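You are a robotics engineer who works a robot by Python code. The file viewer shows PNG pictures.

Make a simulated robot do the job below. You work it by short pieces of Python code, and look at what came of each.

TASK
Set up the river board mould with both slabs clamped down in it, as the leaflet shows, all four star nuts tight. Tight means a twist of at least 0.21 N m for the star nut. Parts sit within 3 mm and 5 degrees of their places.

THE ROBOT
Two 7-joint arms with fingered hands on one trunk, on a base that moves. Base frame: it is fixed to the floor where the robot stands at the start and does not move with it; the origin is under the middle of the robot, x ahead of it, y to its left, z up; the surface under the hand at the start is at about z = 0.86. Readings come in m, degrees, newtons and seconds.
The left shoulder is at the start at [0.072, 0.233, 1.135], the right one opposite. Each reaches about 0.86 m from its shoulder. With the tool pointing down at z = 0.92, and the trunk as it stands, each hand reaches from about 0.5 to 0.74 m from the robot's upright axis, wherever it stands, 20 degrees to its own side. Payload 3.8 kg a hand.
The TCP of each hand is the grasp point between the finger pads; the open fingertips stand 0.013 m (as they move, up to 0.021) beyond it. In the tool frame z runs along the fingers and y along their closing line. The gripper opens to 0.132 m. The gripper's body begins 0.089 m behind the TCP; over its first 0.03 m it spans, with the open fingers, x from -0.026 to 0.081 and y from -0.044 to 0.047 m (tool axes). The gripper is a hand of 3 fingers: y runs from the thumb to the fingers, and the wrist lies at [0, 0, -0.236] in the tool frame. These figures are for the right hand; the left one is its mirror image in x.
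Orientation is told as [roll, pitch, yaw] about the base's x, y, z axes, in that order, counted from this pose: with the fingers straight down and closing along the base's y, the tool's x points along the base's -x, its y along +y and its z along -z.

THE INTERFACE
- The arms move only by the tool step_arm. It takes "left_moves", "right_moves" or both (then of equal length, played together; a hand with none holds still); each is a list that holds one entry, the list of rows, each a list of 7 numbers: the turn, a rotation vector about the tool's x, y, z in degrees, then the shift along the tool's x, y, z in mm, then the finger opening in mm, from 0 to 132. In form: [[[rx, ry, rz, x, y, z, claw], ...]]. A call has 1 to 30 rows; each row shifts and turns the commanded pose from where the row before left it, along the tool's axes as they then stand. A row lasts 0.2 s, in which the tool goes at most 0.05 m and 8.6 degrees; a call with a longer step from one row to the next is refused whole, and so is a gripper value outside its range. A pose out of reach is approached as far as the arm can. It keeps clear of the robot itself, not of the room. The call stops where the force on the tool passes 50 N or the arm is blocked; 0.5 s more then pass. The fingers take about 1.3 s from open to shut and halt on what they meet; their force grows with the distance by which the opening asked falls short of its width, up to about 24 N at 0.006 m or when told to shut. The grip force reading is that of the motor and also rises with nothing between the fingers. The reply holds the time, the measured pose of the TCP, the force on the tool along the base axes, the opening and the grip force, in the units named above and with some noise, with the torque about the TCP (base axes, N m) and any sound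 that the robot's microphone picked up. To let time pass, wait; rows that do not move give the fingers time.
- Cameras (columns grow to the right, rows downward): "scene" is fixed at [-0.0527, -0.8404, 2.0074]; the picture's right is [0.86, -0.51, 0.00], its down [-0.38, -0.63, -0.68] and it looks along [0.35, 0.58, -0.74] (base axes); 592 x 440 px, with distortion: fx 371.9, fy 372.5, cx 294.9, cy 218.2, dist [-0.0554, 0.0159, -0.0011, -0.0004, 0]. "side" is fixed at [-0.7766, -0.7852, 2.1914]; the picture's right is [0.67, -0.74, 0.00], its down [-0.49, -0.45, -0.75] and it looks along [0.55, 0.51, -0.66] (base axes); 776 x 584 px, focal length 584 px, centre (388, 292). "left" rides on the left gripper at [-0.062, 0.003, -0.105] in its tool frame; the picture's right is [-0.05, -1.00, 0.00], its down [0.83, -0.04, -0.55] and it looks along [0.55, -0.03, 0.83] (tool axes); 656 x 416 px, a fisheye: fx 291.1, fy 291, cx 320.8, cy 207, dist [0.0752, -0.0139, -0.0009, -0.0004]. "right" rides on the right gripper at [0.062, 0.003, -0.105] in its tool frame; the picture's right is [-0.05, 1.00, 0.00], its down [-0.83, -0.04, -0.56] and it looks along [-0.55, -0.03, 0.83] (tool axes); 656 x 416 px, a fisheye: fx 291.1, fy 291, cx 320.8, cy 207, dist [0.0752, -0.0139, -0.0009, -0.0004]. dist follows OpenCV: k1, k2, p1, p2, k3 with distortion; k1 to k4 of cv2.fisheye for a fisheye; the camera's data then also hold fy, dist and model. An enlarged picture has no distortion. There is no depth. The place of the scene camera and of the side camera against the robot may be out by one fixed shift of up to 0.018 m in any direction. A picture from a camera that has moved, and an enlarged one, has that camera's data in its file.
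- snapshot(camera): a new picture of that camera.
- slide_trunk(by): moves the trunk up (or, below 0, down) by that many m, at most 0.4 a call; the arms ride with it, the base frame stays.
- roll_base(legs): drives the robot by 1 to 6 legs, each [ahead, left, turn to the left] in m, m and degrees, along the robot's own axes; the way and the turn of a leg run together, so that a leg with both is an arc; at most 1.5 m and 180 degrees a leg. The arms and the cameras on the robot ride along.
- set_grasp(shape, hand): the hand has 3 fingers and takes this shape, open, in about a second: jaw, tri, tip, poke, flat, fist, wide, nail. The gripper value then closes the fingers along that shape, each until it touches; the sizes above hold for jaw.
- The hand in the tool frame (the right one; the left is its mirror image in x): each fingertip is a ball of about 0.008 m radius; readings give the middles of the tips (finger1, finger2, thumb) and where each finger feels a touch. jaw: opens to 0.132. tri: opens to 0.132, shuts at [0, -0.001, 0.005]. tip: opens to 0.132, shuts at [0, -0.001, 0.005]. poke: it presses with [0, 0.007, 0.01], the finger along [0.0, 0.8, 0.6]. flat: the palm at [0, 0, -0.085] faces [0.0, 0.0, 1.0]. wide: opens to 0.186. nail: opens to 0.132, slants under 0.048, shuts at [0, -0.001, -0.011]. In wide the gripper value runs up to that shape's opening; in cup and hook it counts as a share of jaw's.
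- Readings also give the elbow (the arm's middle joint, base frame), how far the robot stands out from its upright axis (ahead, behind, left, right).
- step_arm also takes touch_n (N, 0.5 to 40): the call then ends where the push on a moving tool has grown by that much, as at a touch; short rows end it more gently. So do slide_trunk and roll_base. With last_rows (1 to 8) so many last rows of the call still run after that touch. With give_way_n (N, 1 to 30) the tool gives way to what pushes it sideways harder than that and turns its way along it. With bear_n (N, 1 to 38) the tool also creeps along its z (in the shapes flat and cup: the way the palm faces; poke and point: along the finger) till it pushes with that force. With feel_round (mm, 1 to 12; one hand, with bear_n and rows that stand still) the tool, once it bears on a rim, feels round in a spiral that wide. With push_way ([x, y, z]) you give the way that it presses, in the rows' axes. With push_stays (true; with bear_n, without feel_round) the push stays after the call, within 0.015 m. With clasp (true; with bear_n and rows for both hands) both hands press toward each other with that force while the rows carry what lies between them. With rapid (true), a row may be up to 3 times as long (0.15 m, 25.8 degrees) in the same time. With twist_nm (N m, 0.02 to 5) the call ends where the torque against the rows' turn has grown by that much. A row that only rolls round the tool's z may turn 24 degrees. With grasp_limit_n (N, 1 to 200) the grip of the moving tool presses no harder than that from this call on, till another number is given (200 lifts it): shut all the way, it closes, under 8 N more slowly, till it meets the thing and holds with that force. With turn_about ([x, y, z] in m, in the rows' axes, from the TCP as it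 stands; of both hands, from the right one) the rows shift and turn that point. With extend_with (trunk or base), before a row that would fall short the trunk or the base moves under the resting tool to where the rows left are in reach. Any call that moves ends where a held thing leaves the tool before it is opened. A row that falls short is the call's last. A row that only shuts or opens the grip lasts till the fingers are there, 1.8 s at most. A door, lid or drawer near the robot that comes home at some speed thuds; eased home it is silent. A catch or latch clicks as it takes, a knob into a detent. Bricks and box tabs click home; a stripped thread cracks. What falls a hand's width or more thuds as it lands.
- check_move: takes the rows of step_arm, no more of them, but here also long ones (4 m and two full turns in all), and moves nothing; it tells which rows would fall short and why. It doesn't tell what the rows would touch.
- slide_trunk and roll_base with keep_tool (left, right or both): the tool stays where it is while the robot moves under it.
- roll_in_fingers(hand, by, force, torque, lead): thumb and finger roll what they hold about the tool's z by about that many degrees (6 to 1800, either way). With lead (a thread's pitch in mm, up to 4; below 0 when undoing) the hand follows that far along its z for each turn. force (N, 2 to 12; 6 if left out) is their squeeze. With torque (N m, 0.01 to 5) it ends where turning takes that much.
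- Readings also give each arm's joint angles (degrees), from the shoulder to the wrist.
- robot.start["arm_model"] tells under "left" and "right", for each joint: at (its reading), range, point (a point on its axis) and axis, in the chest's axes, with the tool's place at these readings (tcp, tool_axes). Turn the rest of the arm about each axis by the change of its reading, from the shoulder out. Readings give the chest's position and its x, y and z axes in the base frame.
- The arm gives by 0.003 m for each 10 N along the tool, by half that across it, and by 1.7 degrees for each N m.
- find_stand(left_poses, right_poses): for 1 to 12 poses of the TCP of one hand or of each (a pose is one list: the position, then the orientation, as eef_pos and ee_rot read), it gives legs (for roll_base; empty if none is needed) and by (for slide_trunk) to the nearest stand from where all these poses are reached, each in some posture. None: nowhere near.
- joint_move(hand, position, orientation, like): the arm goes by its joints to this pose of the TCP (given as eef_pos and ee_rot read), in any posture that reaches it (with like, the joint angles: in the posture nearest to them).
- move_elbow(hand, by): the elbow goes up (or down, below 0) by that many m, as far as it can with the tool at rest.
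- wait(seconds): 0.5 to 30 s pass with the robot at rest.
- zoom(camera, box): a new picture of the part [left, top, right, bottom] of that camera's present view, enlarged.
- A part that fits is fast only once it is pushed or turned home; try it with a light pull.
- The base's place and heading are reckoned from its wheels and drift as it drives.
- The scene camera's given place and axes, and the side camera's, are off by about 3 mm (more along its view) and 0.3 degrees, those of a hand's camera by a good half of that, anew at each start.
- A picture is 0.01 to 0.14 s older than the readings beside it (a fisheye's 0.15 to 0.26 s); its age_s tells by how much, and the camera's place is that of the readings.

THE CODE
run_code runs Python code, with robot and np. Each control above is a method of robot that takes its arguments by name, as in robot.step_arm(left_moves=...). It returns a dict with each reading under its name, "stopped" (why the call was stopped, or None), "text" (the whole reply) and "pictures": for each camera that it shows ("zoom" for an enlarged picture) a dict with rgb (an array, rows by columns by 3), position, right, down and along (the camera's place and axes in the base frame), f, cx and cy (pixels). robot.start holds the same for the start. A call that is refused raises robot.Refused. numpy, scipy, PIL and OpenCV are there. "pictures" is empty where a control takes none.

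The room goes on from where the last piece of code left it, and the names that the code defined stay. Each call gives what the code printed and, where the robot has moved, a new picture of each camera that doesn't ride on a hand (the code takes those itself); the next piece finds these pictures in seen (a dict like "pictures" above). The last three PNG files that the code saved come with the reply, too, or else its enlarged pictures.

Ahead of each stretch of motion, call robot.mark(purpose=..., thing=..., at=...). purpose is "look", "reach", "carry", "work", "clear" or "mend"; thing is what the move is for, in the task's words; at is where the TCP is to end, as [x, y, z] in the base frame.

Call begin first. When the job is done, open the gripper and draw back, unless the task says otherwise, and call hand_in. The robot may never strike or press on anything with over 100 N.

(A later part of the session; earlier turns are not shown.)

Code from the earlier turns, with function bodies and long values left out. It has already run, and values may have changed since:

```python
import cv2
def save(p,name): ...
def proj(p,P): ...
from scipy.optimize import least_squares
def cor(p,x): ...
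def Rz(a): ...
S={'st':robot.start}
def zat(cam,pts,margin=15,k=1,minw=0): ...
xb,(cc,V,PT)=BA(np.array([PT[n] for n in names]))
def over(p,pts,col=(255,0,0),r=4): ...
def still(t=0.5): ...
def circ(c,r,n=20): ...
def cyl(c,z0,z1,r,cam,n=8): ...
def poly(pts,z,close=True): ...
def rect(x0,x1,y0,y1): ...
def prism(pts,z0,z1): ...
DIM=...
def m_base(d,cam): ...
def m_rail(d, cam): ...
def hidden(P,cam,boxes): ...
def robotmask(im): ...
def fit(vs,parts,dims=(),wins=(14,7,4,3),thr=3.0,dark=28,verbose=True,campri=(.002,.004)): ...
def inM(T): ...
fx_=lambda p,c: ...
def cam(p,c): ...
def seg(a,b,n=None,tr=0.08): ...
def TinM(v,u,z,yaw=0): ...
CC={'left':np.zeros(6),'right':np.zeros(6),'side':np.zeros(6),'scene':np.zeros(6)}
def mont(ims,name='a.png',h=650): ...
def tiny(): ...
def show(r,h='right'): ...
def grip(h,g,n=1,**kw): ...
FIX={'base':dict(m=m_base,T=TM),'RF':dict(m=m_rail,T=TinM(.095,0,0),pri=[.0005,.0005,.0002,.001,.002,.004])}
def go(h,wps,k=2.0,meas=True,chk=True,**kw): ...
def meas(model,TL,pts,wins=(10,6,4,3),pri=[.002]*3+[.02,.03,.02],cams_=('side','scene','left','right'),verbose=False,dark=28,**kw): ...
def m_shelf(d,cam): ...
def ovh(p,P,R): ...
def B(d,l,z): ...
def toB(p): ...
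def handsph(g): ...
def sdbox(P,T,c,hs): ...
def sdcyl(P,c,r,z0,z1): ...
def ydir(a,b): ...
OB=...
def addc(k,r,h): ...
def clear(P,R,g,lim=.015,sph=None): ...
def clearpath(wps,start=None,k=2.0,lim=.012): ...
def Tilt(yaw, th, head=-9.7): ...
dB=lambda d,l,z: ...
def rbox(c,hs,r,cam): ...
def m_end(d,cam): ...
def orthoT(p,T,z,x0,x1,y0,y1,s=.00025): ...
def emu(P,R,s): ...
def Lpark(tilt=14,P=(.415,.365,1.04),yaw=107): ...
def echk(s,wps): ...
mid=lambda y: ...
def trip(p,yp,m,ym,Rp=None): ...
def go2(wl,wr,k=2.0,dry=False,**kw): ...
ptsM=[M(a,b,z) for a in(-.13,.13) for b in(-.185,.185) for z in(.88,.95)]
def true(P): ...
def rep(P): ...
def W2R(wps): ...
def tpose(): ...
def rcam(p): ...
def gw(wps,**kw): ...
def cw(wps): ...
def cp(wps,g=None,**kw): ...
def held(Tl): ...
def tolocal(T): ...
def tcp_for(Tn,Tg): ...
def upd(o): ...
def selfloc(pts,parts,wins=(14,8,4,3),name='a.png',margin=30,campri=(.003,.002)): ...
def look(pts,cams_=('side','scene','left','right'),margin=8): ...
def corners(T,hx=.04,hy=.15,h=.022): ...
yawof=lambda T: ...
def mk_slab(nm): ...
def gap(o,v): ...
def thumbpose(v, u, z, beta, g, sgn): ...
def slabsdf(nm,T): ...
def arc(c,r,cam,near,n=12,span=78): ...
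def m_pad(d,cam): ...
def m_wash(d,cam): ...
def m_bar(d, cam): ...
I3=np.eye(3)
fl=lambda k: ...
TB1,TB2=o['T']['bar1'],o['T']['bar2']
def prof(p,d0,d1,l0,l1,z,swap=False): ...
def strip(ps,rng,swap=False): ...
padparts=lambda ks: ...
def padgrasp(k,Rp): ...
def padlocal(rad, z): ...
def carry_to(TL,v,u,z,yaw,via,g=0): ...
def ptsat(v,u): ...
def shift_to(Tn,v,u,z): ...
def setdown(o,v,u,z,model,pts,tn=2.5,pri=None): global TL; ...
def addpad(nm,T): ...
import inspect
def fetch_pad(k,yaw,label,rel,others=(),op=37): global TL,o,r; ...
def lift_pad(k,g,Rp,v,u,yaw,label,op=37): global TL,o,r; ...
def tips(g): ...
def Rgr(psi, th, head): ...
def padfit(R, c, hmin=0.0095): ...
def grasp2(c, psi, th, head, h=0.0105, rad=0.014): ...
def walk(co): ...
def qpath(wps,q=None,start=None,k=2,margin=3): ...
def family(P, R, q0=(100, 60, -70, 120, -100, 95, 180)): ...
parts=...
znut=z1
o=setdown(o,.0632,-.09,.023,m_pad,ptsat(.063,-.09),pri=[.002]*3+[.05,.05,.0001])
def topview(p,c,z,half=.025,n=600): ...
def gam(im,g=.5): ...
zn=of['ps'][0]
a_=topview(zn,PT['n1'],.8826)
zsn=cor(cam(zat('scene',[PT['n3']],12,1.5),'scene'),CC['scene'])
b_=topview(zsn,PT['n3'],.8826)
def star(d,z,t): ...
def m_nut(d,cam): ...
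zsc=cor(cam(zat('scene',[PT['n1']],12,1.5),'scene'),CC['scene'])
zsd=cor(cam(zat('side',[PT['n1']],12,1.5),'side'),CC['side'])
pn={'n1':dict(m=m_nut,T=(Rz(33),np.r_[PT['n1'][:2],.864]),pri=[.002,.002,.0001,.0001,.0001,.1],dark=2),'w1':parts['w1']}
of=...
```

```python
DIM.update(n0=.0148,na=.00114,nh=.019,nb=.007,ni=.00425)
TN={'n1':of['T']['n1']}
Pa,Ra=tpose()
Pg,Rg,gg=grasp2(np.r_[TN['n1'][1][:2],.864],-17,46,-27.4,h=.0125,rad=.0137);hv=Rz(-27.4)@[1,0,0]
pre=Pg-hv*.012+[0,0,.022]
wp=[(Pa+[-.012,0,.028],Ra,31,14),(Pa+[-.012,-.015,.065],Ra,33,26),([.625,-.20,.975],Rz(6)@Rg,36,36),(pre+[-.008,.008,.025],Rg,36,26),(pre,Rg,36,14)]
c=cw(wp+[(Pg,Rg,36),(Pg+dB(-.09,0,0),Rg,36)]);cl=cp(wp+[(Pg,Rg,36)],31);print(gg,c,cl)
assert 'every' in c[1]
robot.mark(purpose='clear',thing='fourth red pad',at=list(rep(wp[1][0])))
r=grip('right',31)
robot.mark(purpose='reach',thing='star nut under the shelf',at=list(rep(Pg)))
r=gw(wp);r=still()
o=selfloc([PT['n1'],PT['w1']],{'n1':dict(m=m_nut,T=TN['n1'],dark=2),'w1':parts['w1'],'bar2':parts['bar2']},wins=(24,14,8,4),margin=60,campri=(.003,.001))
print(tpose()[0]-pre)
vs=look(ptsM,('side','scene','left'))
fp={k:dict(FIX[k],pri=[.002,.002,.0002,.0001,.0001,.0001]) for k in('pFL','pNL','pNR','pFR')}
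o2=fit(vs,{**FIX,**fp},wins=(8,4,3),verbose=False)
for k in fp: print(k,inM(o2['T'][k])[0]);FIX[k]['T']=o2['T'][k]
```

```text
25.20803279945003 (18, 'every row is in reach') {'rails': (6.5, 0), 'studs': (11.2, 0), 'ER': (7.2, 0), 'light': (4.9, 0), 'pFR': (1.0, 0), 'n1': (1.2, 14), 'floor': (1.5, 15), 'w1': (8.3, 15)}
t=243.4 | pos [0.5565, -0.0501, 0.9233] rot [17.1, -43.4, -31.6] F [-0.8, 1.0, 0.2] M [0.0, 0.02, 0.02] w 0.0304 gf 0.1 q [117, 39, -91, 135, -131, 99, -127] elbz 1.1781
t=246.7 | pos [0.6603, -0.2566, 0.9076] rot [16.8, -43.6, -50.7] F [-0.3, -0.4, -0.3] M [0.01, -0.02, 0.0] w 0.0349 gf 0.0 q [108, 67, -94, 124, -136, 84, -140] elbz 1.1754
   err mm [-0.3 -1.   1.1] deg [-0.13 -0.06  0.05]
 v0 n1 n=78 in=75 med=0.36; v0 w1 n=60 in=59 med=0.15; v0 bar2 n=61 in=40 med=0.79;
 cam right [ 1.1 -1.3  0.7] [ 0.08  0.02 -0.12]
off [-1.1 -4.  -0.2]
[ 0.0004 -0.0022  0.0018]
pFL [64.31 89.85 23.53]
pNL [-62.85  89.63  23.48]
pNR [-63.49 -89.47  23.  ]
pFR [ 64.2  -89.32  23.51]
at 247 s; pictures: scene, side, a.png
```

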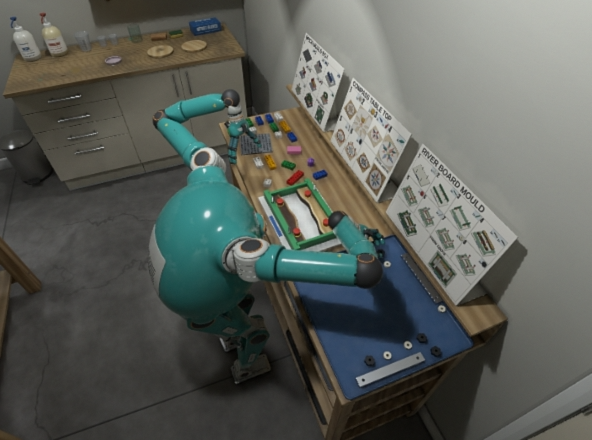

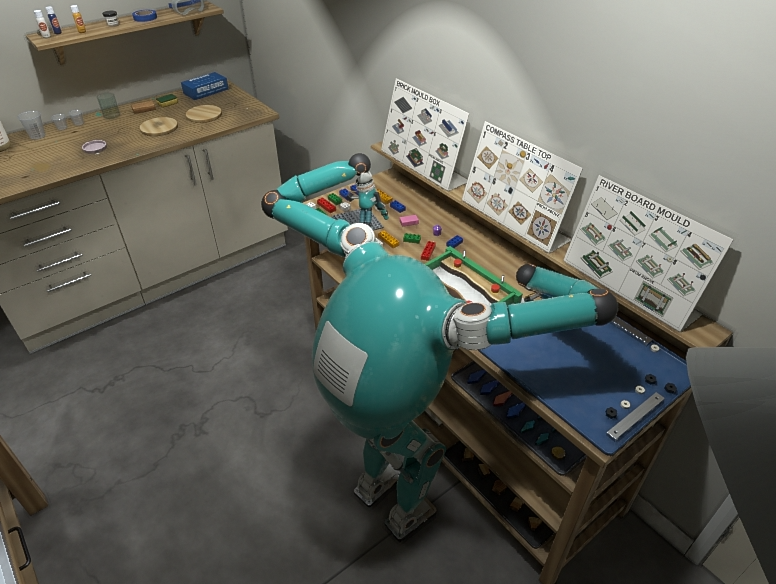

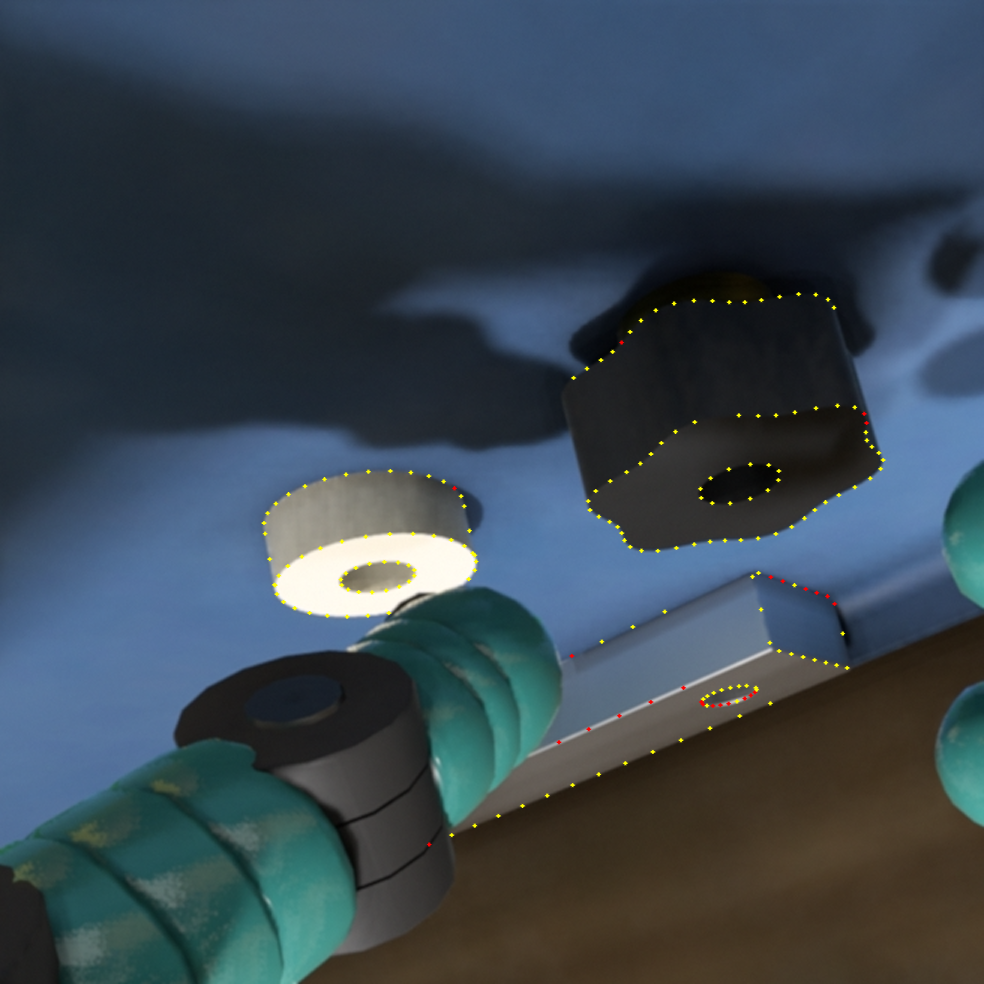

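```python
r=gw([(Pg+[0,0,.008]-hv*.003,Rg,36,6),(Pg,Rg,36,4)],k=1,touch_n=3)
assert not r['stopped']
r=grip('right',17,grasp_limit_n=9)
P,R=tpose();W=np.array(S['st']['right_fingertips'])@R.T+P;print((W[0]+W[2])/2-TN['n1'][1])
assert r['right_grip_width']>.018
dl=dB(-.09,.003,0)
robot.mark(purpose='carry',thing='star nut, out from under the shelf',at=list(rep(P+dl)))
r=gw([(P+dl*.12+[0,0,.006],R,17,10),(P+dl*.88+[0,0,.006],R,17,22),(P+dl+[0,0,.0008],R,17,8)],k=1.5)
r=still()
PT['n1']=PT['n1']+dl;TN['n1']=(TN['n1'][0],TN['n1'][1]+dl)
vs=look([PT['n1']+[a,b,c_z] for a in(-.03,.03) for b in(-.03,.03) for c_z in(-.02,.02)],('scene','right'))
mont([gam(v[1]['rgb'],.7) for v in vs],h=500)
```

```text
t=248.9 | pos [0.672, -0.257, 0.8838] rot [16.8, -43.6, -50.7] F [0.4, -0.2, -0.6] M [-0.03, 0.01, 0.0] w 0.0349 gf 0.0 q [106, 65, -95, 120, -139, 81, -140] elbz 1.1613
   err mm [ 1.6  2.6 -0.2] deg [-0.13 -0.06  0.05]
t=249.8 | pos [0.6719, -0.2569, 0.8839] rot [16.8, -43.6, -50.7] F [-0.2, 0.1, -0.4] M [-0.02, 0.02, 0.0] w 0.0246 gf 8.9 q [106, 65, -95, 120, -139, 81, -140] elbz 1.1613
   > right_touch: [[0.0096, 0.0147, 0.0045], -, [0.0012, -0.014, 0.0052]]
[0.0013 0.0022 0.0124]
t=251.8 | pos [0.5813, -0.2394, 0.8851] rot [16.8, -43.6, -50.7] F [-0.8, -0.2, -0.7] M [-0.01, 0.04, 0.04] w 0.0223 gf 8.7 q [105, 66, -97, 138, -141, 94, -128] elbz 1.1593
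   > right_touch: [[0.0105, 0.0156, 0.0046], -, [0.0014, -0.0128, 0.005]]
   err mm [-2.3 -0.1  0.4] deg [-0. -0. -0.]
at 252 s; pictures: scene, side, a.png
```

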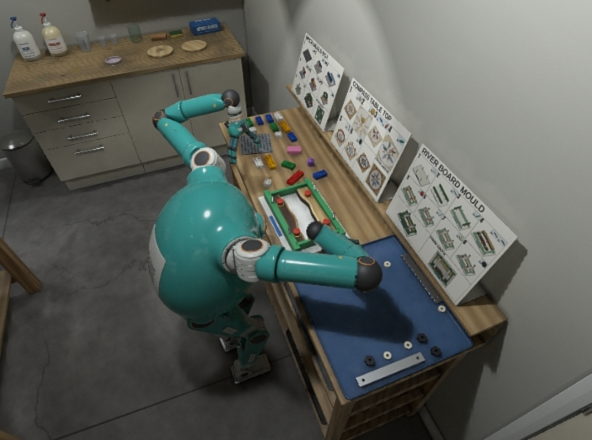

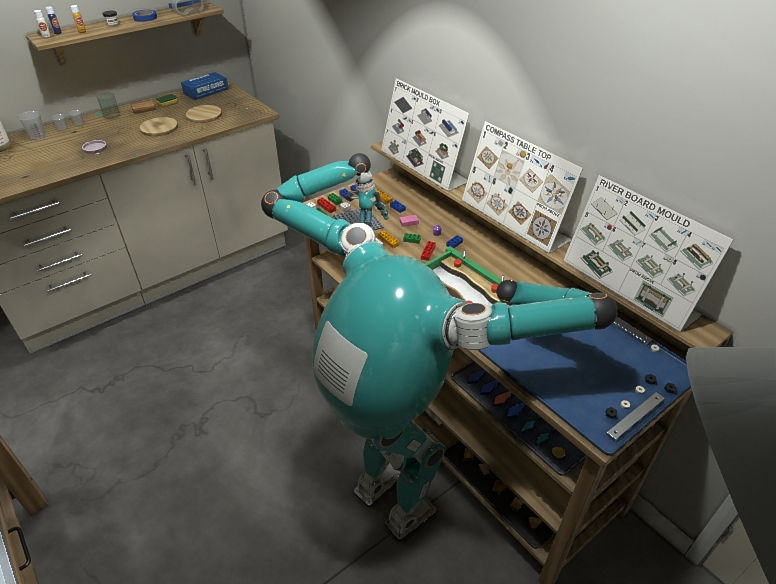

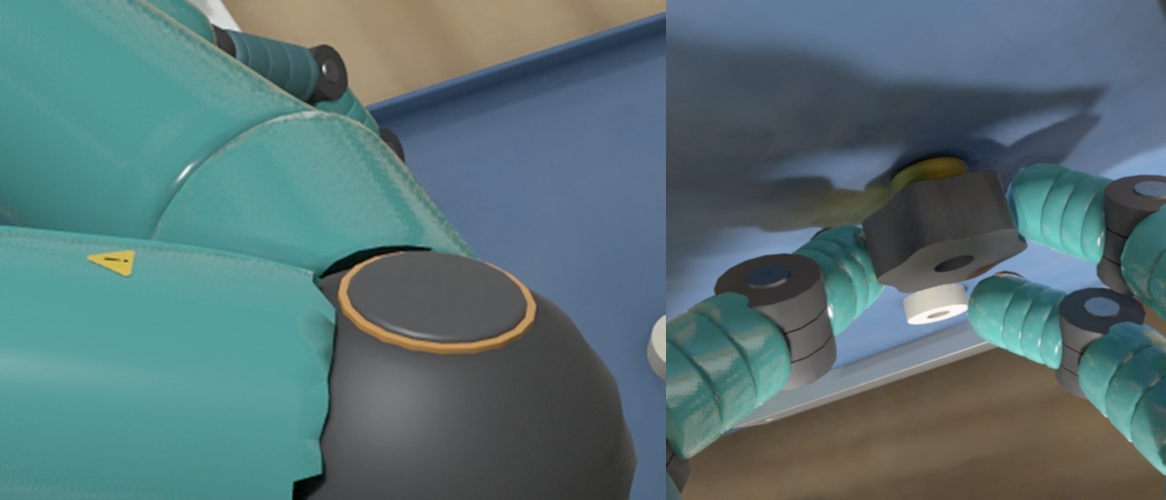

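```python
Pa,Ra=tpose();tA=np.array([.012,.008,.005])
cw1=np.r_[PT['w1'][:2],.864]
Ph=cw1+[0,0,.008+.0066+.009]-Ra@tA
wp=[(Pa+[0,0,.028],Ra,32,14),(Pa+[.02,-.015,.042],Ra,16,20),(Ph+[-.012,.008,.02],Ra,0,22),(Ph,Ra,0,12)]
c=cw(wp+[(Ph+dB(-.085,-.025,-.009),Ra,0)]);cl=cp(wp+[(Ph-[0,0,.009],Ra,0),(Ph+dB(-.085,-.025,-.009),Ra,0)],32);print(c,cl)
assert 'every' in c[1]
robot.mark(purpose='clear',thing='star nut',at=list(rep(wp[0][0])))
r=grip('right',32,grasp_limit_n=200)
robot.mark(purpose='reach',thing='white spacer under the shelf',at=list(rep(Ph-[0,0,.009])))
r=gw(wp);r=still()
o=selfloc([PT['w1'],PT['w1']+[0,0,.02]],{'w1':parts['w1'],'bar2':parts['bar2']},wins=(24,14,8,4),margin=60,campri=(.002,.001))
print(S['st']['right_fingertips']);P,R=tpose();W=np.array(S['st']['right_fingertips'])@R.T+P;print(W-cw1)
zs=cor(cam(zat('scene',[cw1,P],12,1.5),'scene'),CC['scene'])
mont([over(o['ps'][0],W,r=8),over(zs,W)],h=700)
```

```text
(14, 'every row is in reach') {'floor': (4.4, 0), 'n1': (-2.5, 0), 'w1': (3.1, 10)}
t=253.6 | pos [0.5816, -0.239, 0.8855] rot [16.8, -43.6, -50.7] F [-0.5, 0.6, -0.3] M [0.04, 0.0, 0.01] w 0.0324 gf 0.0 q [105, 66, -97, 138, -141, 94, -128] elbz 1.1593
t=256.2 | pos [0.6618, -0.3222, 0.8967] rot [16.8, -43.6, -50.7] F [-0.3, 0.2, -1.1] M [-0.03, -0.03, 0.02] w 0.0 gf 24.0 q [104, 77, -95, 124, -140, 75, -146] elbz 1.1752
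   err mm [ 2.5 -2.6 -1.2] deg [-0. -0. -0.]
 v0 w1 n=59 in=59 med=0.29; v0 bar2 n=6 in=3 med=1.32;
 cam right [ 0.8 -0.3  0.3] [-0.   -0.01 -0.  ]
off [-0.3 -4.3  0.2]
[[0.0116, 0.0007, 0.0035], [-0.0123, 0.0006, 0.0038], [-0.0004, -0.0019, 0.002]]
[[-0.0023 -0.0081  0.0226]
 [ 0.0087 -0.0217  0.0388]
 [ 0.0006 -0.0163  0.0313]]
at 257 s; pictures: scene, side, a.png
```

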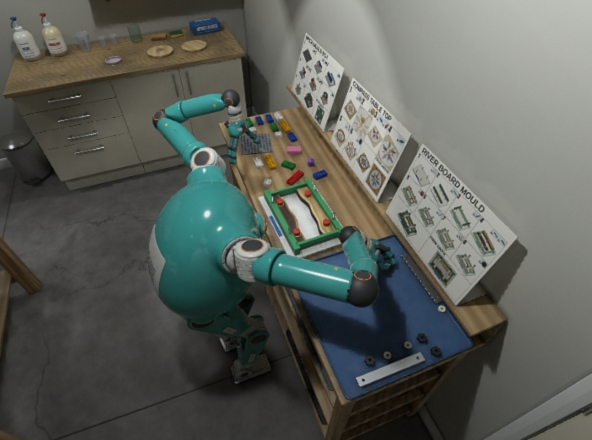

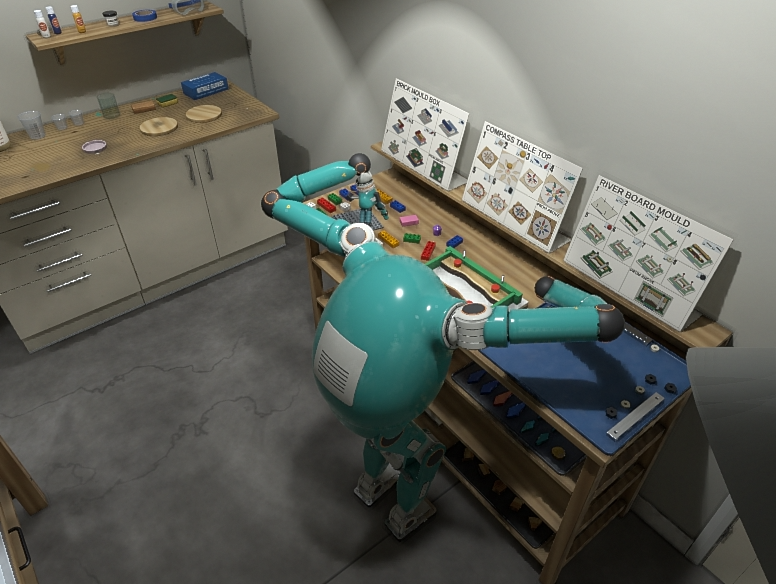

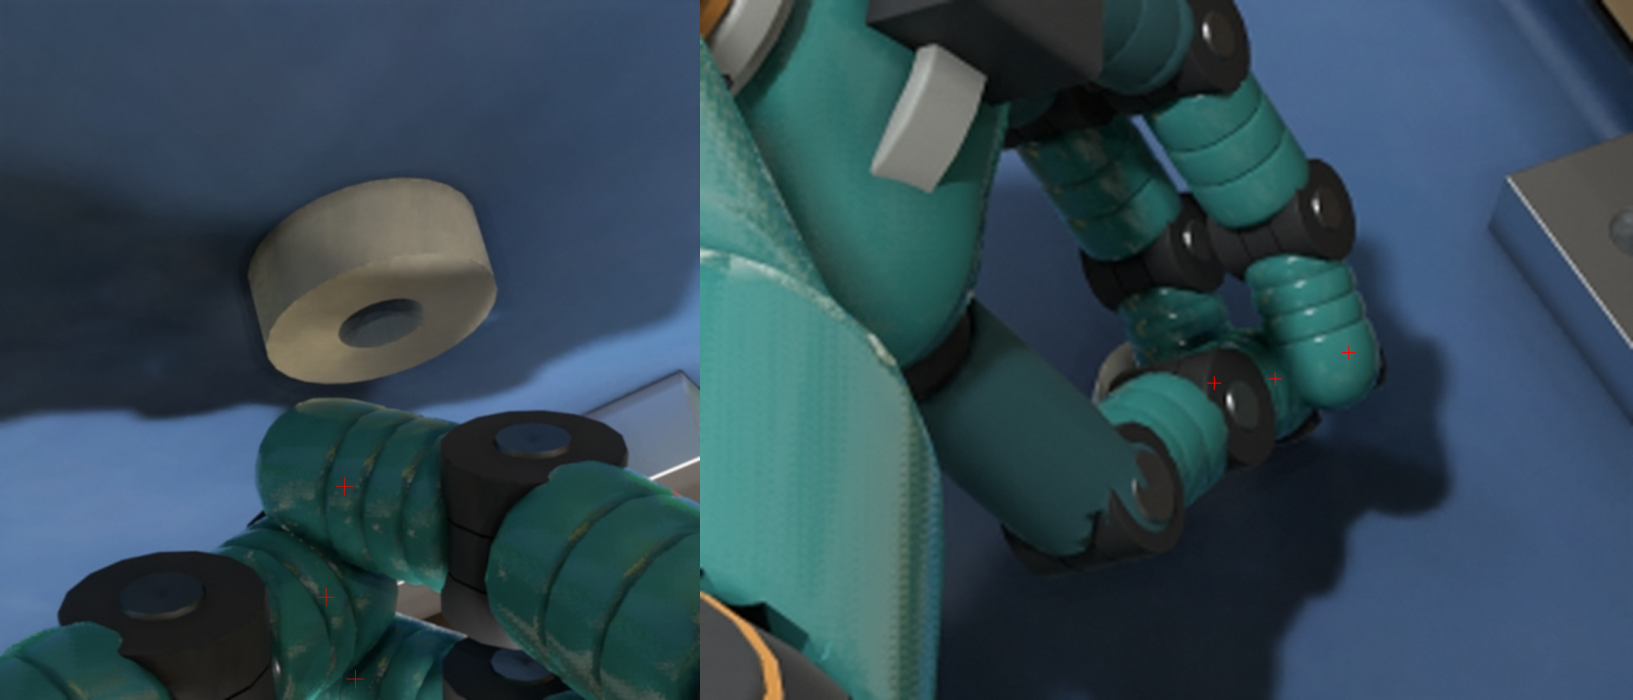

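```python
tA=np.array(S['st']['right_fingertips'][0]);P,R=tpose()
Pt=cw1+[0,0,.0146]-R@tA
r=gw([(Pt+[0,-.001,.005],R,0,4),(Pt-[0,.001,.003],R,0,2.5)],k=1,touch_n=3)
r=still();P,R=tpose();W=np.array(S['st']['right_fingertips'])@R.T+P;print(W[0]-cw1,r['right_force'])
z1=rcam(zat('right',[cw1,P],50,1.5));save(gam(over(z1,W,r=8),.8),'a.png')
```

```text
t=258.8 | pos [0.6632, -0.3134, 0.8894] rot [16.8, -43.6, -50.7] F [-0.9, 0.0, 1.1] M [0.04, 0.03, 0.0] w 0.0 gf 18.5 q [106, 75, -98, 123, -141, 75, -144] elbz 1.1738
   > stopped in row 7 (right hand): the force on the tool changed by as much as was asked; the commanded pose now lies on the row's line, as far along as the tool got
[-0.0004  0.0006  0.0153] [-1.1, 0.1, 1.0]
at 259 s; pictures: scene, side, a.png
```

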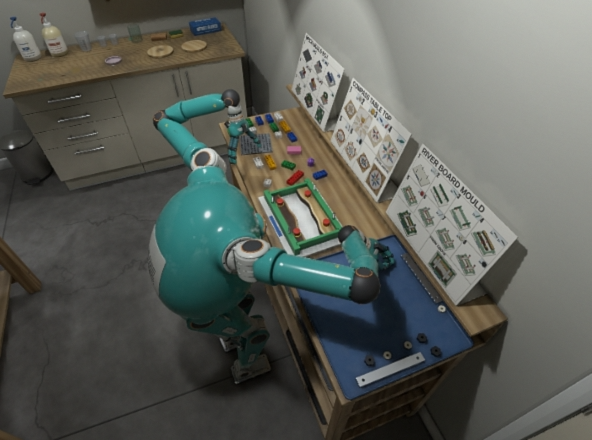

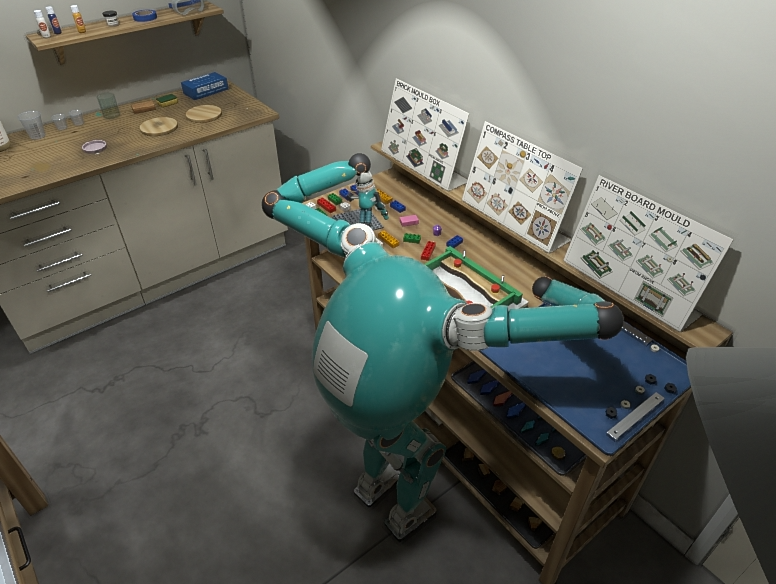

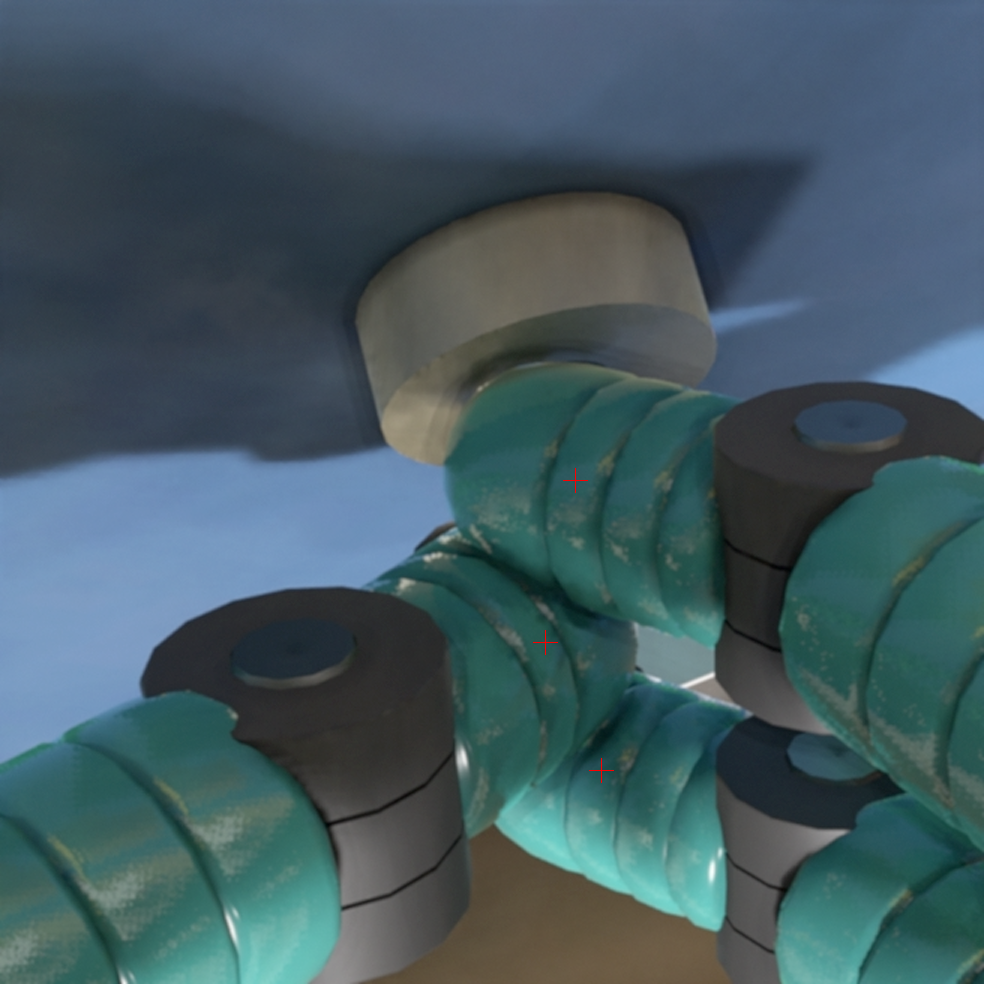

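```python
P,R=tpose();dl=dB(-.088,-.026,0);pw=[float(a) for a in R.T@[0,0,-1.]]
robot.mark(purpose='work',thing='white spacer, slide out from under the shelf',at=list(rep(P+dl)))
r=gw([(P+dl*.02,R,0,1),(P+dl,R,0,10)],k=1.5,bear_n=3.5,push_way=pw)
r=still();P,R=tpose();W=np.array(S['st']['right_fingertips'])@R.T+P;print(W[0]-cw1,dl,r['right_force'])
z1=rcam(zat('right',[cw1+dl,P],50,1.5));save(gam(over(z1,W,r=8),.8),'a.png')
```

```text
t=262.6 | pos [0.5712, -0.326, 0.888] rot [17.0, -43.8, -50.9] F [0.1, -0.8, 2.3] M [0.01, -0.01, -0.02] w 0.0 gf 23.4 q [103, 85, -99, 142, -147, 82, -137] elbz 1.176
[-0.0916 -0.0109  0.0139] [-0.0911 -0.0108  0.    ] [0.5, 0.4, 3.6]
at 263 s; pictures: scene, side, a.png
```

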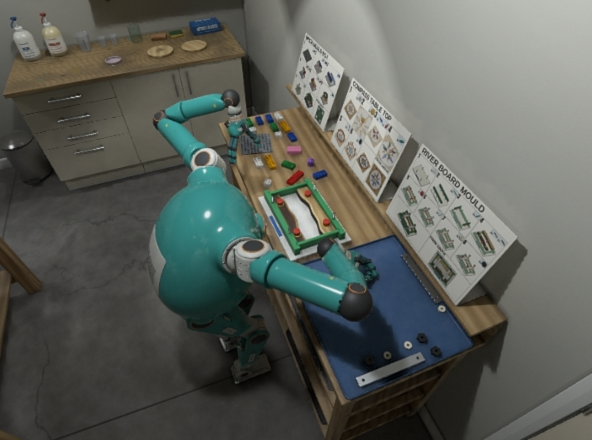

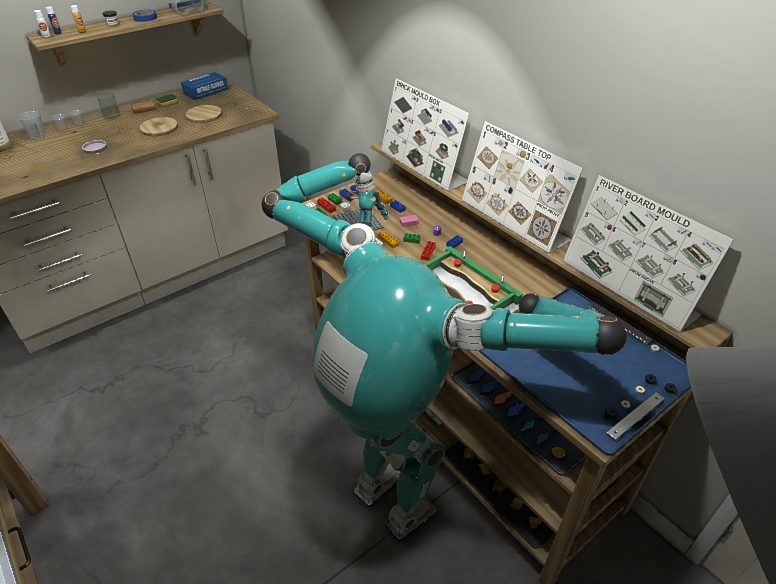

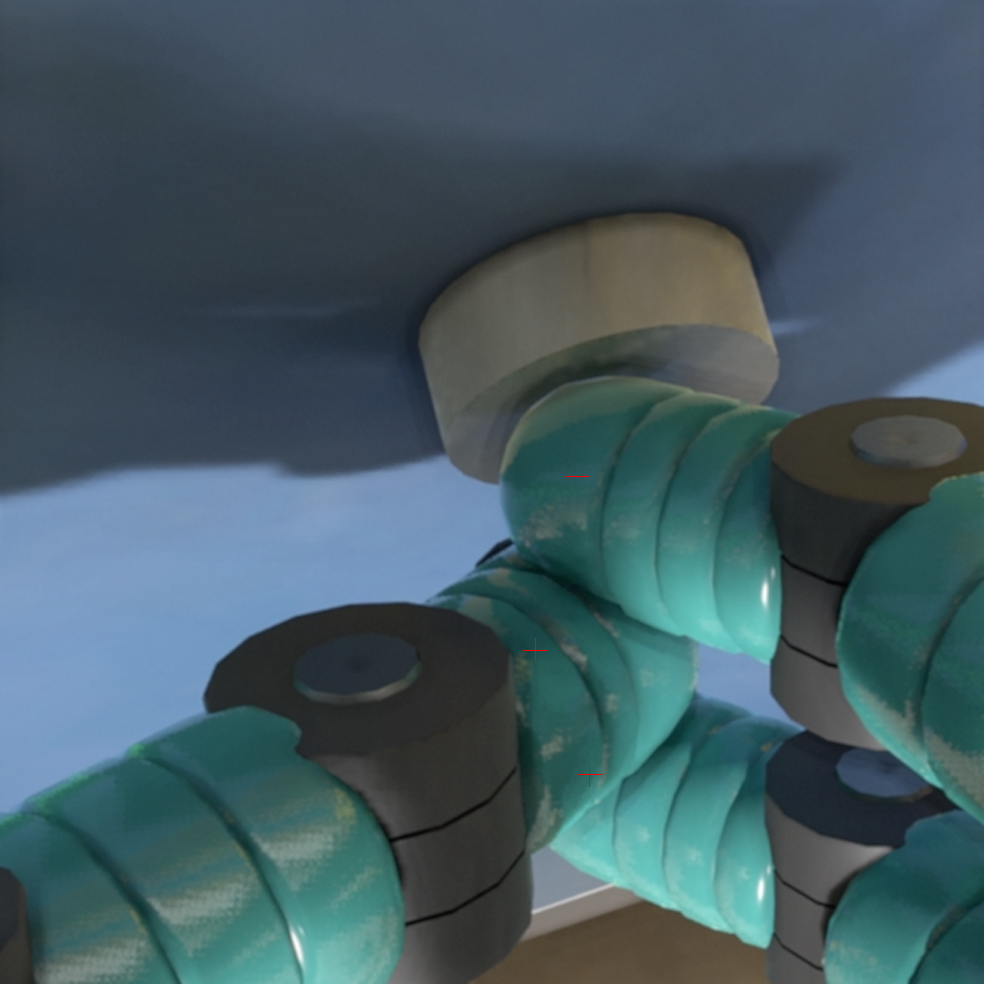

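```python
PT['w1']=PT['w1']+dl
cw4=np.r_[PT['w4'][:2],.864]
hb=[TB2[1]+TB2[0]@[s*.095,0,0] for s in(-1,1)];hb=min(hb,key=lambda p:toB(p)[1]);print(toB(hb),toB(cw4),[ (k,toB(PT[k]).round(3)) for k in('n2','n3','n4','w2','w3')])
for head,psi,th in[(-30,-17,50),(-30,-17,54),(-35,-10,54),(-25,-25,54),(-20,-30,54),(-30,-17,58),(-40,-17,56),(-25,-25,58)]:
    R_=Rgr(psi,th,head);Pw=cw4+[0,0,.0146]-R_@tA;Pb=hb+[0,0,.0202]-R_@tA
    fam=family(Pw,R_);fb=family(Pb+dB(-.08,0,0),R_)
    print(head,psi,th,clear(Pw+[0,0,.008],R_,0,.025).get('shelf'),clear(Pb+[0,0,.008],R_,0,.025).get('shelf'),clear(Pw,R_,0),clear(Pb,R_,0))
    print('     ',[(a[0][0],a[0][4],a[0][6]) for a in fam],[(a[0][0],a[0][3],a[0][4],a[0][6]) for a in fb])
```

```text
[0.0579 0.1932 0.8639] [0.0538 0.1528 0.864 ] [('n2', array([-0.075,  0.087,  0.883])), ('n3', array([-0.268,  0.083,  0.883])), ('n4', array([-0.058,  0.032,  0.881])), ('w2', array([-0.126,  0.084,  0.864])), ('w3', array([-0.205,  0.079,  0.864]))]
-30 -17 50 -4.7 -9.3 {'shelf': -1.0, 'floor': 5.0, 'bar2': 3.3, 'w4': -1.0, 'rim': 5.8} {'shelf': -7.8, 'floor': 10.5, 'bar2': -1.4, 'rim': 4.4}
      [(50, -140, 172), (65, -139, 181), (80, -139, 187), (95, -140, 193), (110, -141, 199), (125, -144, 209)] [(50, 117, -145, 194), (65, 118, -146, 198), (80, 118, -147, 201), (95, 118, -148, 204), (110, 118, -150, 207), (125, 117, -151, 211)]
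-30 -17 54 3.0 -2.2 {'shelf': 7.1, 'floor': 5.1, 'bar2': 3.0, 'w4': -0.9, 'rim': 5.8} {'shelf': 0.4, 'floor': 10.7, 'bar2': -1.3, 'rim': 4.5}
      [(50, -147, 180), (65, -147, 189), (80, -148, 196), (95, -150, 202), (110, -152, 209), (125, -155, 220)] [(50, 119, -153, 200), (65, 120, -154, 204), (80, 120, -155, 208), (95, 120, -157, 211), (110, 120, -158, 214), (125, 119, -160, 219)]
-35 -10 54 -1.3 -6.2 {'shelf': 3.3, 'floor': 4.4, 'bar2': 1.6, 'w4': -1.6, 'rim': 5.6} {'shelf': -3.5, 'floor': 10.0, 'bar2': -2.0, 'rim': 4.0}
      [(50, -150, 175), (65, -148, 185), (80, -148, 191), (95, -149, 198), (110, -150, 205), (125, -152, 215)] [(50, 119, -152, 193), (65, 120, -153, 199), (80, 120, -154, 202), (95, 120, -155, 206), (110, 120, -156, 210), (125, 119, -157, 215)]
-25 -25 54 5.0 -1.9 {'shelf': 11.0, 'floor': 5.9, 'bar2': 4.7, 'w4': -0.1, 'rim': 6.1} {'shelf': 4.4, 'floor': 11.5, 'bar2': -0.5, 'w4': 14.8, 'rim': 5.1}
      [(50, -144, 185), (65, -146, 194), (80, -148, 201), (95, -150, 207), (110, -154, 215), (125, -159, 227)] [(50, 119, -154, 207), (65, 119, -155, 211), (80, 119, -157, 214), (95, 119, -159, 216), (110, 119, -161, 219)]
-20 -30 54 5.7 -1.2 {'shelf': 12.2, 'floor': 6.4, 'bar2': 5.8, 'w4': 0.4, 'rim': 6.4} {'shelf': 5.3, 'floor': 11.9, 'bar2': -0.0, 'w4': 13.7, 'rim': 5.6}
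      [(50, -141, 186), (65, -143, 195), (80, -147, 202), (95, -150, 209), (110, -155, 218)] [(50, 118, -155, 211), (65, 118, -157, 214), (80, 118, -159, 217), (95, 118, -161, 219)]
-30 -17 58 11.0 5.2 {'floor': 5.3, 'bar2': 2.7, 'w4': -0.7, 'rim': 5.9} {'shelf': 8.6, 'floor': 10.8, 'bar2': -1.1, 'rim': 4.6}
      [(50, -155, 188), (65, -156, 197), (80, -157, 204), (95, -159, 211)] [(50, 121, -161, 206)]
-40 -17 56 3.2 -3.6 {'shelf': 8.8, 'floor': 5.2, 'bar2': 3.1, 'w4': -0.8, 'rim': 4.9} {'shelf': 2.0, 'floor': 10.7, 'bar2': -1.2, 'rim': 3.9}
      [(50, -155, 186), (65, -152, 197), (80, -151, 204), (95, -151, 210), (110, -151, 217), (125, -152, 228)] [(50, 119, -156, 203), (65, 120, -155, 209), (80, 120, -155, 214), (95, 120, -156, 218), (110, 120, -156, 222), (125, 119, -157, 228)]
-25 -25 58 12.7 5.8 {'floor': 6.1, 'bar2': 4.4, 'w4': 0.1, 'rim': 6.2} {'shelf': 12.4, 'floor': 11.6, 'bar2': -0.3, 'rim': 5.3}
      [(50, -153, 195), (65, -156, 204), (80, -159, 211)] []
at 263 s; pictures: none, as the robot has not moved
```

```python
Pa,Ra=tpose();Rw=Rgr(-25,55,-25);hv=Rz(-25)@[1,0,0]
Pt=cw4+[0,0,.0146]-Rw@tA;pre=Pt-hv*.022+[0,0,.009]
Rw2=Rgr(-25,44,-25);Pe=cw4+dB(-.155,.010,0)+[0,0,.0146]-Rw2@tA
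wp=[(Pa+[.003,-.003,.016],Ra,0,10),(Pa+[.04,-.09,.028],Rgr(-20,49,-26),0,36),(Pt-hv*.06+[0,0,.018],Rw,0,34),(pre,Rw,0,16)]
w2_=wp+[(Pt+[0,0,.004],Rw,0),(Pt,Rw,0),(Pe,Rw2,0)]
c=cw(w2_);cl=cp(w2_,0);print(c,cl,qpath(wp)[-1],qpath(w2_)[-1])
assert 'every' in c[1]
robot.mark(purpose='reach',thing='second white spacer under the shelf',at=list(rep(Pt)))
r=gw(wp);r=still()
parts['w4']=dict(m=m_wash,T=(I3,cw4),dark=4)
o=selfloc([cw4,cw4+[0,0,.02],hb],{'w4':parts['w4'],'bar2':parts['bar2']},wins=(24,14,8,4),margin=60,campri=(.003,.001))
P,R=tpose();W=np.array(S['st']['right_fingertips'])@R.T+P;print(W[0]-cw4,clear(P,R,0,.04))
zs=cor(cam(zat('scene',[cw4,P,P-R[:,2]*.16],16,1.5),'scene'),CC['scene']);zd=cor(cam(zat('side',[cw4,P,P-R[:,2]*.16],16,1.5),'side'),CC['side'])
mont([over(zs,W),over(zd,W)],'b.png',h=600)
```

```text
(17, 'every row is in reach') {'floor': (4.8, 0), 'w1': (-1.2, 0), 'bar2': (6.5, 11), 'w4': (4.3, 12)} (array([ 125.0456,   94.4441, -135.3667,  104.0878, -160.8031,   33.8977, -135.548 ]), np.float64(4.713186903347873e-05)) (array([ 137.6997,  119.2952, -140.1794,  124.4467, -142.0435,   43.7427, -167.6832]), np.float64(0.0002464233186838072))
t=268.0 | pos [0.6855, -0.5474, 0.8949] rot [31.0, -47.4, -63.5] F [0.2, -0.3, -0.6] M [-0.01, 0.04, -0.02] w 0.0 gf 23.8 q [94, 97, -98, 104, -154, 36, -149] elbz 1.1845
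   err mm [ 2.9  0.7 -2.9] deg [0.45 0.31 0.16]
 v0 w4 n=41 in=40 med=0.36; v0 bar2 n=38 in=26 med=0.83;
 cam right [-2.5 -1.  -0.2] [-0.14  0.03  0.04]
off [-2.8 -5.3  0. ]
[-0.018   0.0101  0.0214] {'shelf': 21.0, 'floor': 12.5, 'bar2': 7.0, 'w4': 8.7, 'rim': 27.9}
at 270 s; pictures: scene, side, a.png, b.png
```

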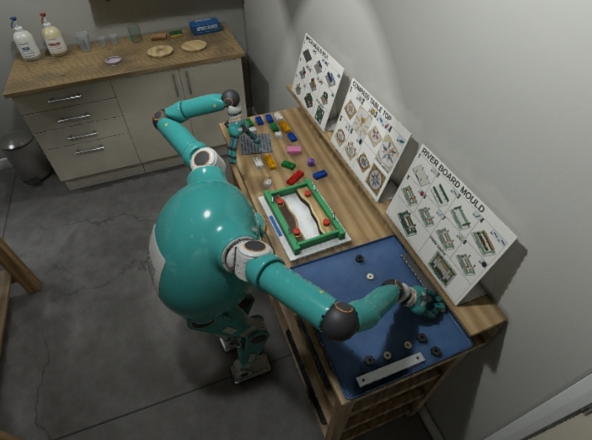

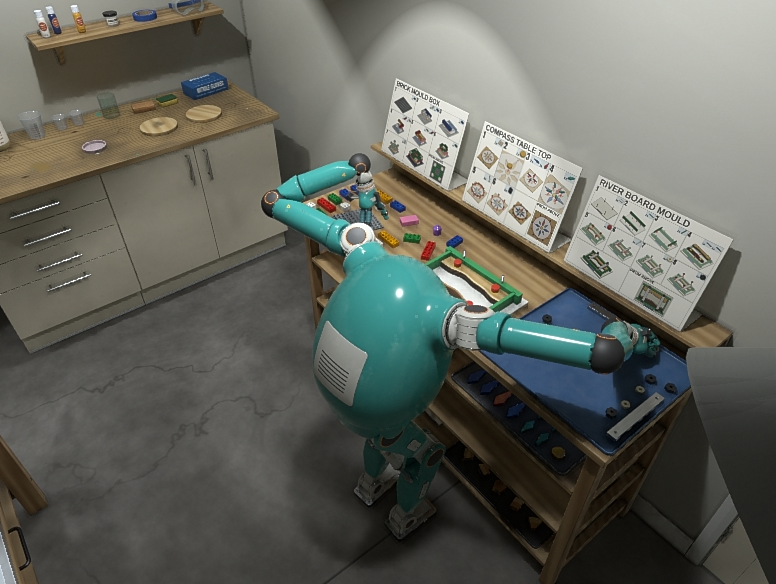

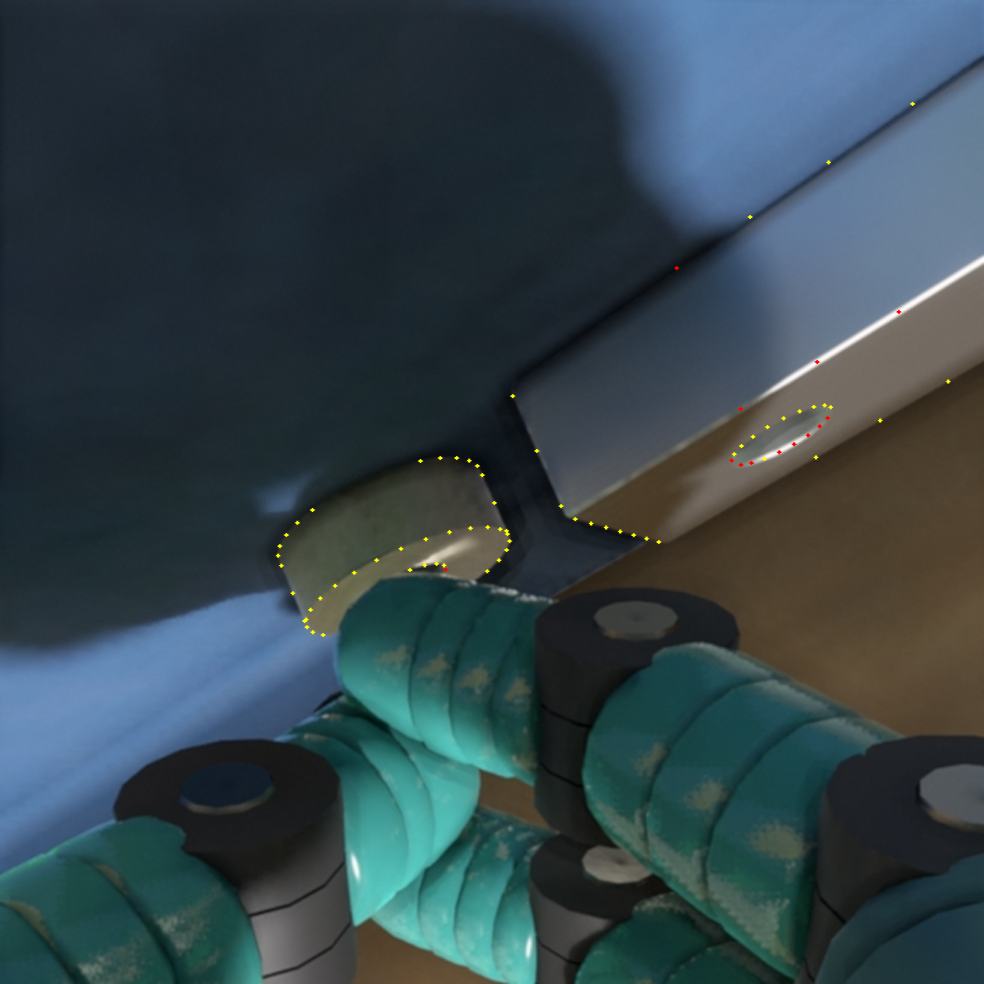

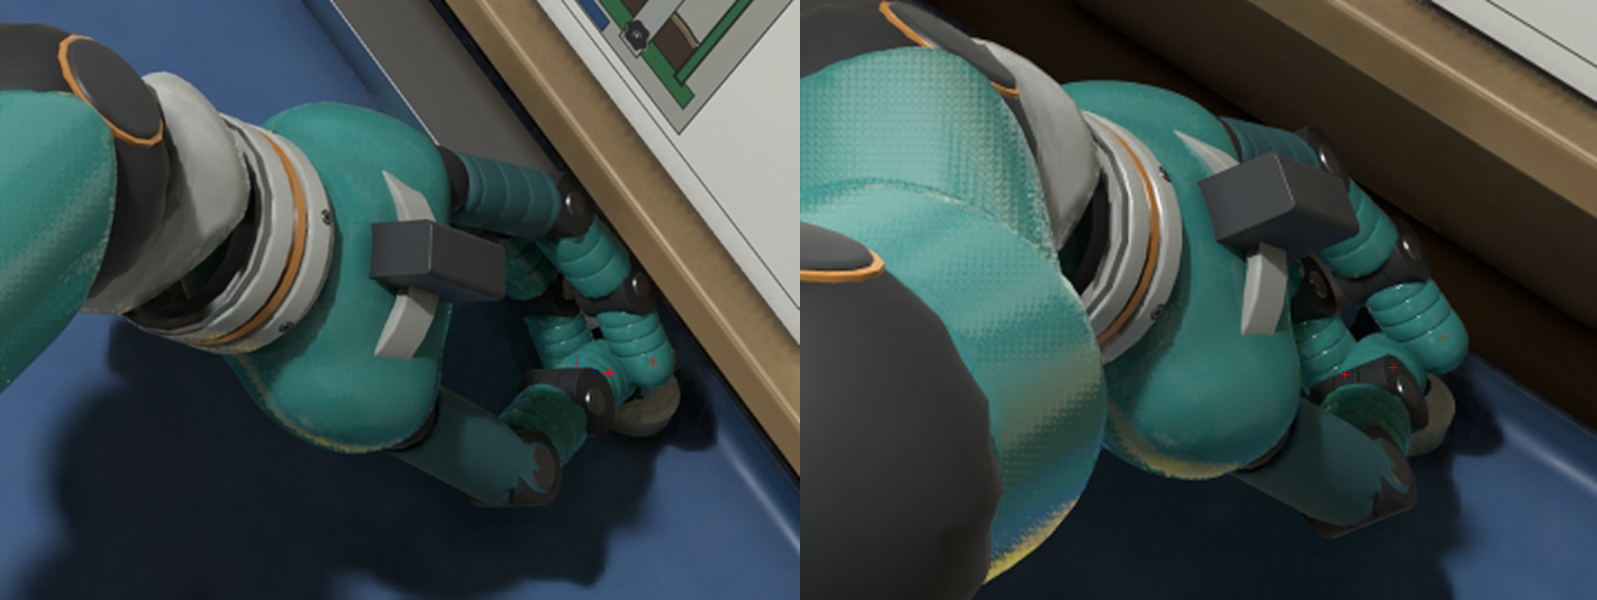

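```python
sc=zs['rgb'].shape[0]/600;sd_=zd['rgb'].shape[0]/600;w0=int(zs['rgb'].shape[1]/sc)
def tri2(p1,u1,p2,u2):
    f=lambda X:np.r_[proj(p1,X[None])[0]-u1,proj(p2,X[None])[0]-u2];s=least_squares(f,P+[0,0,.08]);return s.x,np.abs(s.fun).max()
BX=[]
for a,b in[((503,231),(1344,176)),((505,297),(1358,234)),((433,221),(1276,154)),((428,276),(1287,208))]:
    X_,e=tri2(zs,np.array(a)*sc,zd,(np.array(b)-[w0,0])*sd_);BX.append(R.T@(X_-P));print((BX[-1]*1000).round(1),round(e,1),toB(X_))
BX=np.array(BX)
def boxclear(P_,R_):
    pts=np.vstack([BX[i]*(1-t)+BX[j]*t for i,j in((0,1),(0,2),(1,3),(2,3)) for t in np.linspace(0,1,8)]);return round(float(OB['shelf'](pts@R_.T+P_).min())*1000,1)
Pt=cw4+[0,0,.0146]-Rw@tA
print(boxclear(P,R),boxclear(Pt,Rw),boxclear(Pt+[0,0,.005],Rw))
for th in(55,57,59,61):
    R_=Rgr(-25,th,-25);Pb=hb+[0,0,.0202]-R_@tA;print(th,boxclear(Pb,R_),boxclear(Pb+[0,0,.005],R_),clear(Pb,R_,0))
```

```text
[ -45.     8.4 -103.3] 13.2 [-0.0253  0.1566  0.9913]
[ -42.9   -5.3 -101. ] 1.1 [-0.0308  0.1461  0.9836]
[ -44.2    7.3 -132.2] 1.6 [-0.049   0.1621  1.007 ]
[ -42.7   -5.6 -132.7] 4.1 [-0.056   0.1526  1.0016]
25.3 10.6 6.5
55 4.0 0.6 {'shelf': 6.5, 'floor': 11.5, 'bar2': -0.4, 'w4': 14.9, 'rim': 5.1}
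57 7.3 4.3 {'shelf': 10.5, 'floor': 11.6, 'bar2': -0.3, 'w4': 15.0, 'rim': 5.2}
59 11.1 8.2 {'shelf': 14.4, 'floor': 11.7, 'bar2': -0.2, 'rim': 5.3}
61 15.1 12.3 {'floor': 11.8, 'bar2': -0.2, 'rim': 5.4}
at 270 s; pictures: none, as the robot has not moved
```

```python
r=gw([(Pt+[0,-.001,.005],Rw,0,5),(Pt-[0,.001,.003],Rw,0,2.5)],k=1,touch_n=3)
r=still();P,R=tpose();W=np.array(S['st']['right_fingertips'])@R.T+P;print(W[0]-cw4,r['right_force'],boxclear(P,R))
z1=rcam(zat('right',[cw4,P],50,1.5));save(gam(over(z1,W,r=8),.7),'a.png')
```

```text
t=273.8 | pos [0.7041, -0.558, 0.8912] rot [31.3, -47.8, -64.1] F [0.5, 0.0, -0.1] M [-0.01, 0.01, 0.05] w 0.0 gf 24.1 q [93, 94, -98, 98, -153, 34, -149] elbz 1.1702
   > stopped in row 9 (right hand): the force on the tool changed by as much as was asked; the commanded pose now lies on the row's line, as far along as the tool got
[ 0.0006 -0.0013  0.0172] [-0.3, -0.4, 0.1] 9.2
at 274 s; pictures: scene, side, a.png
```

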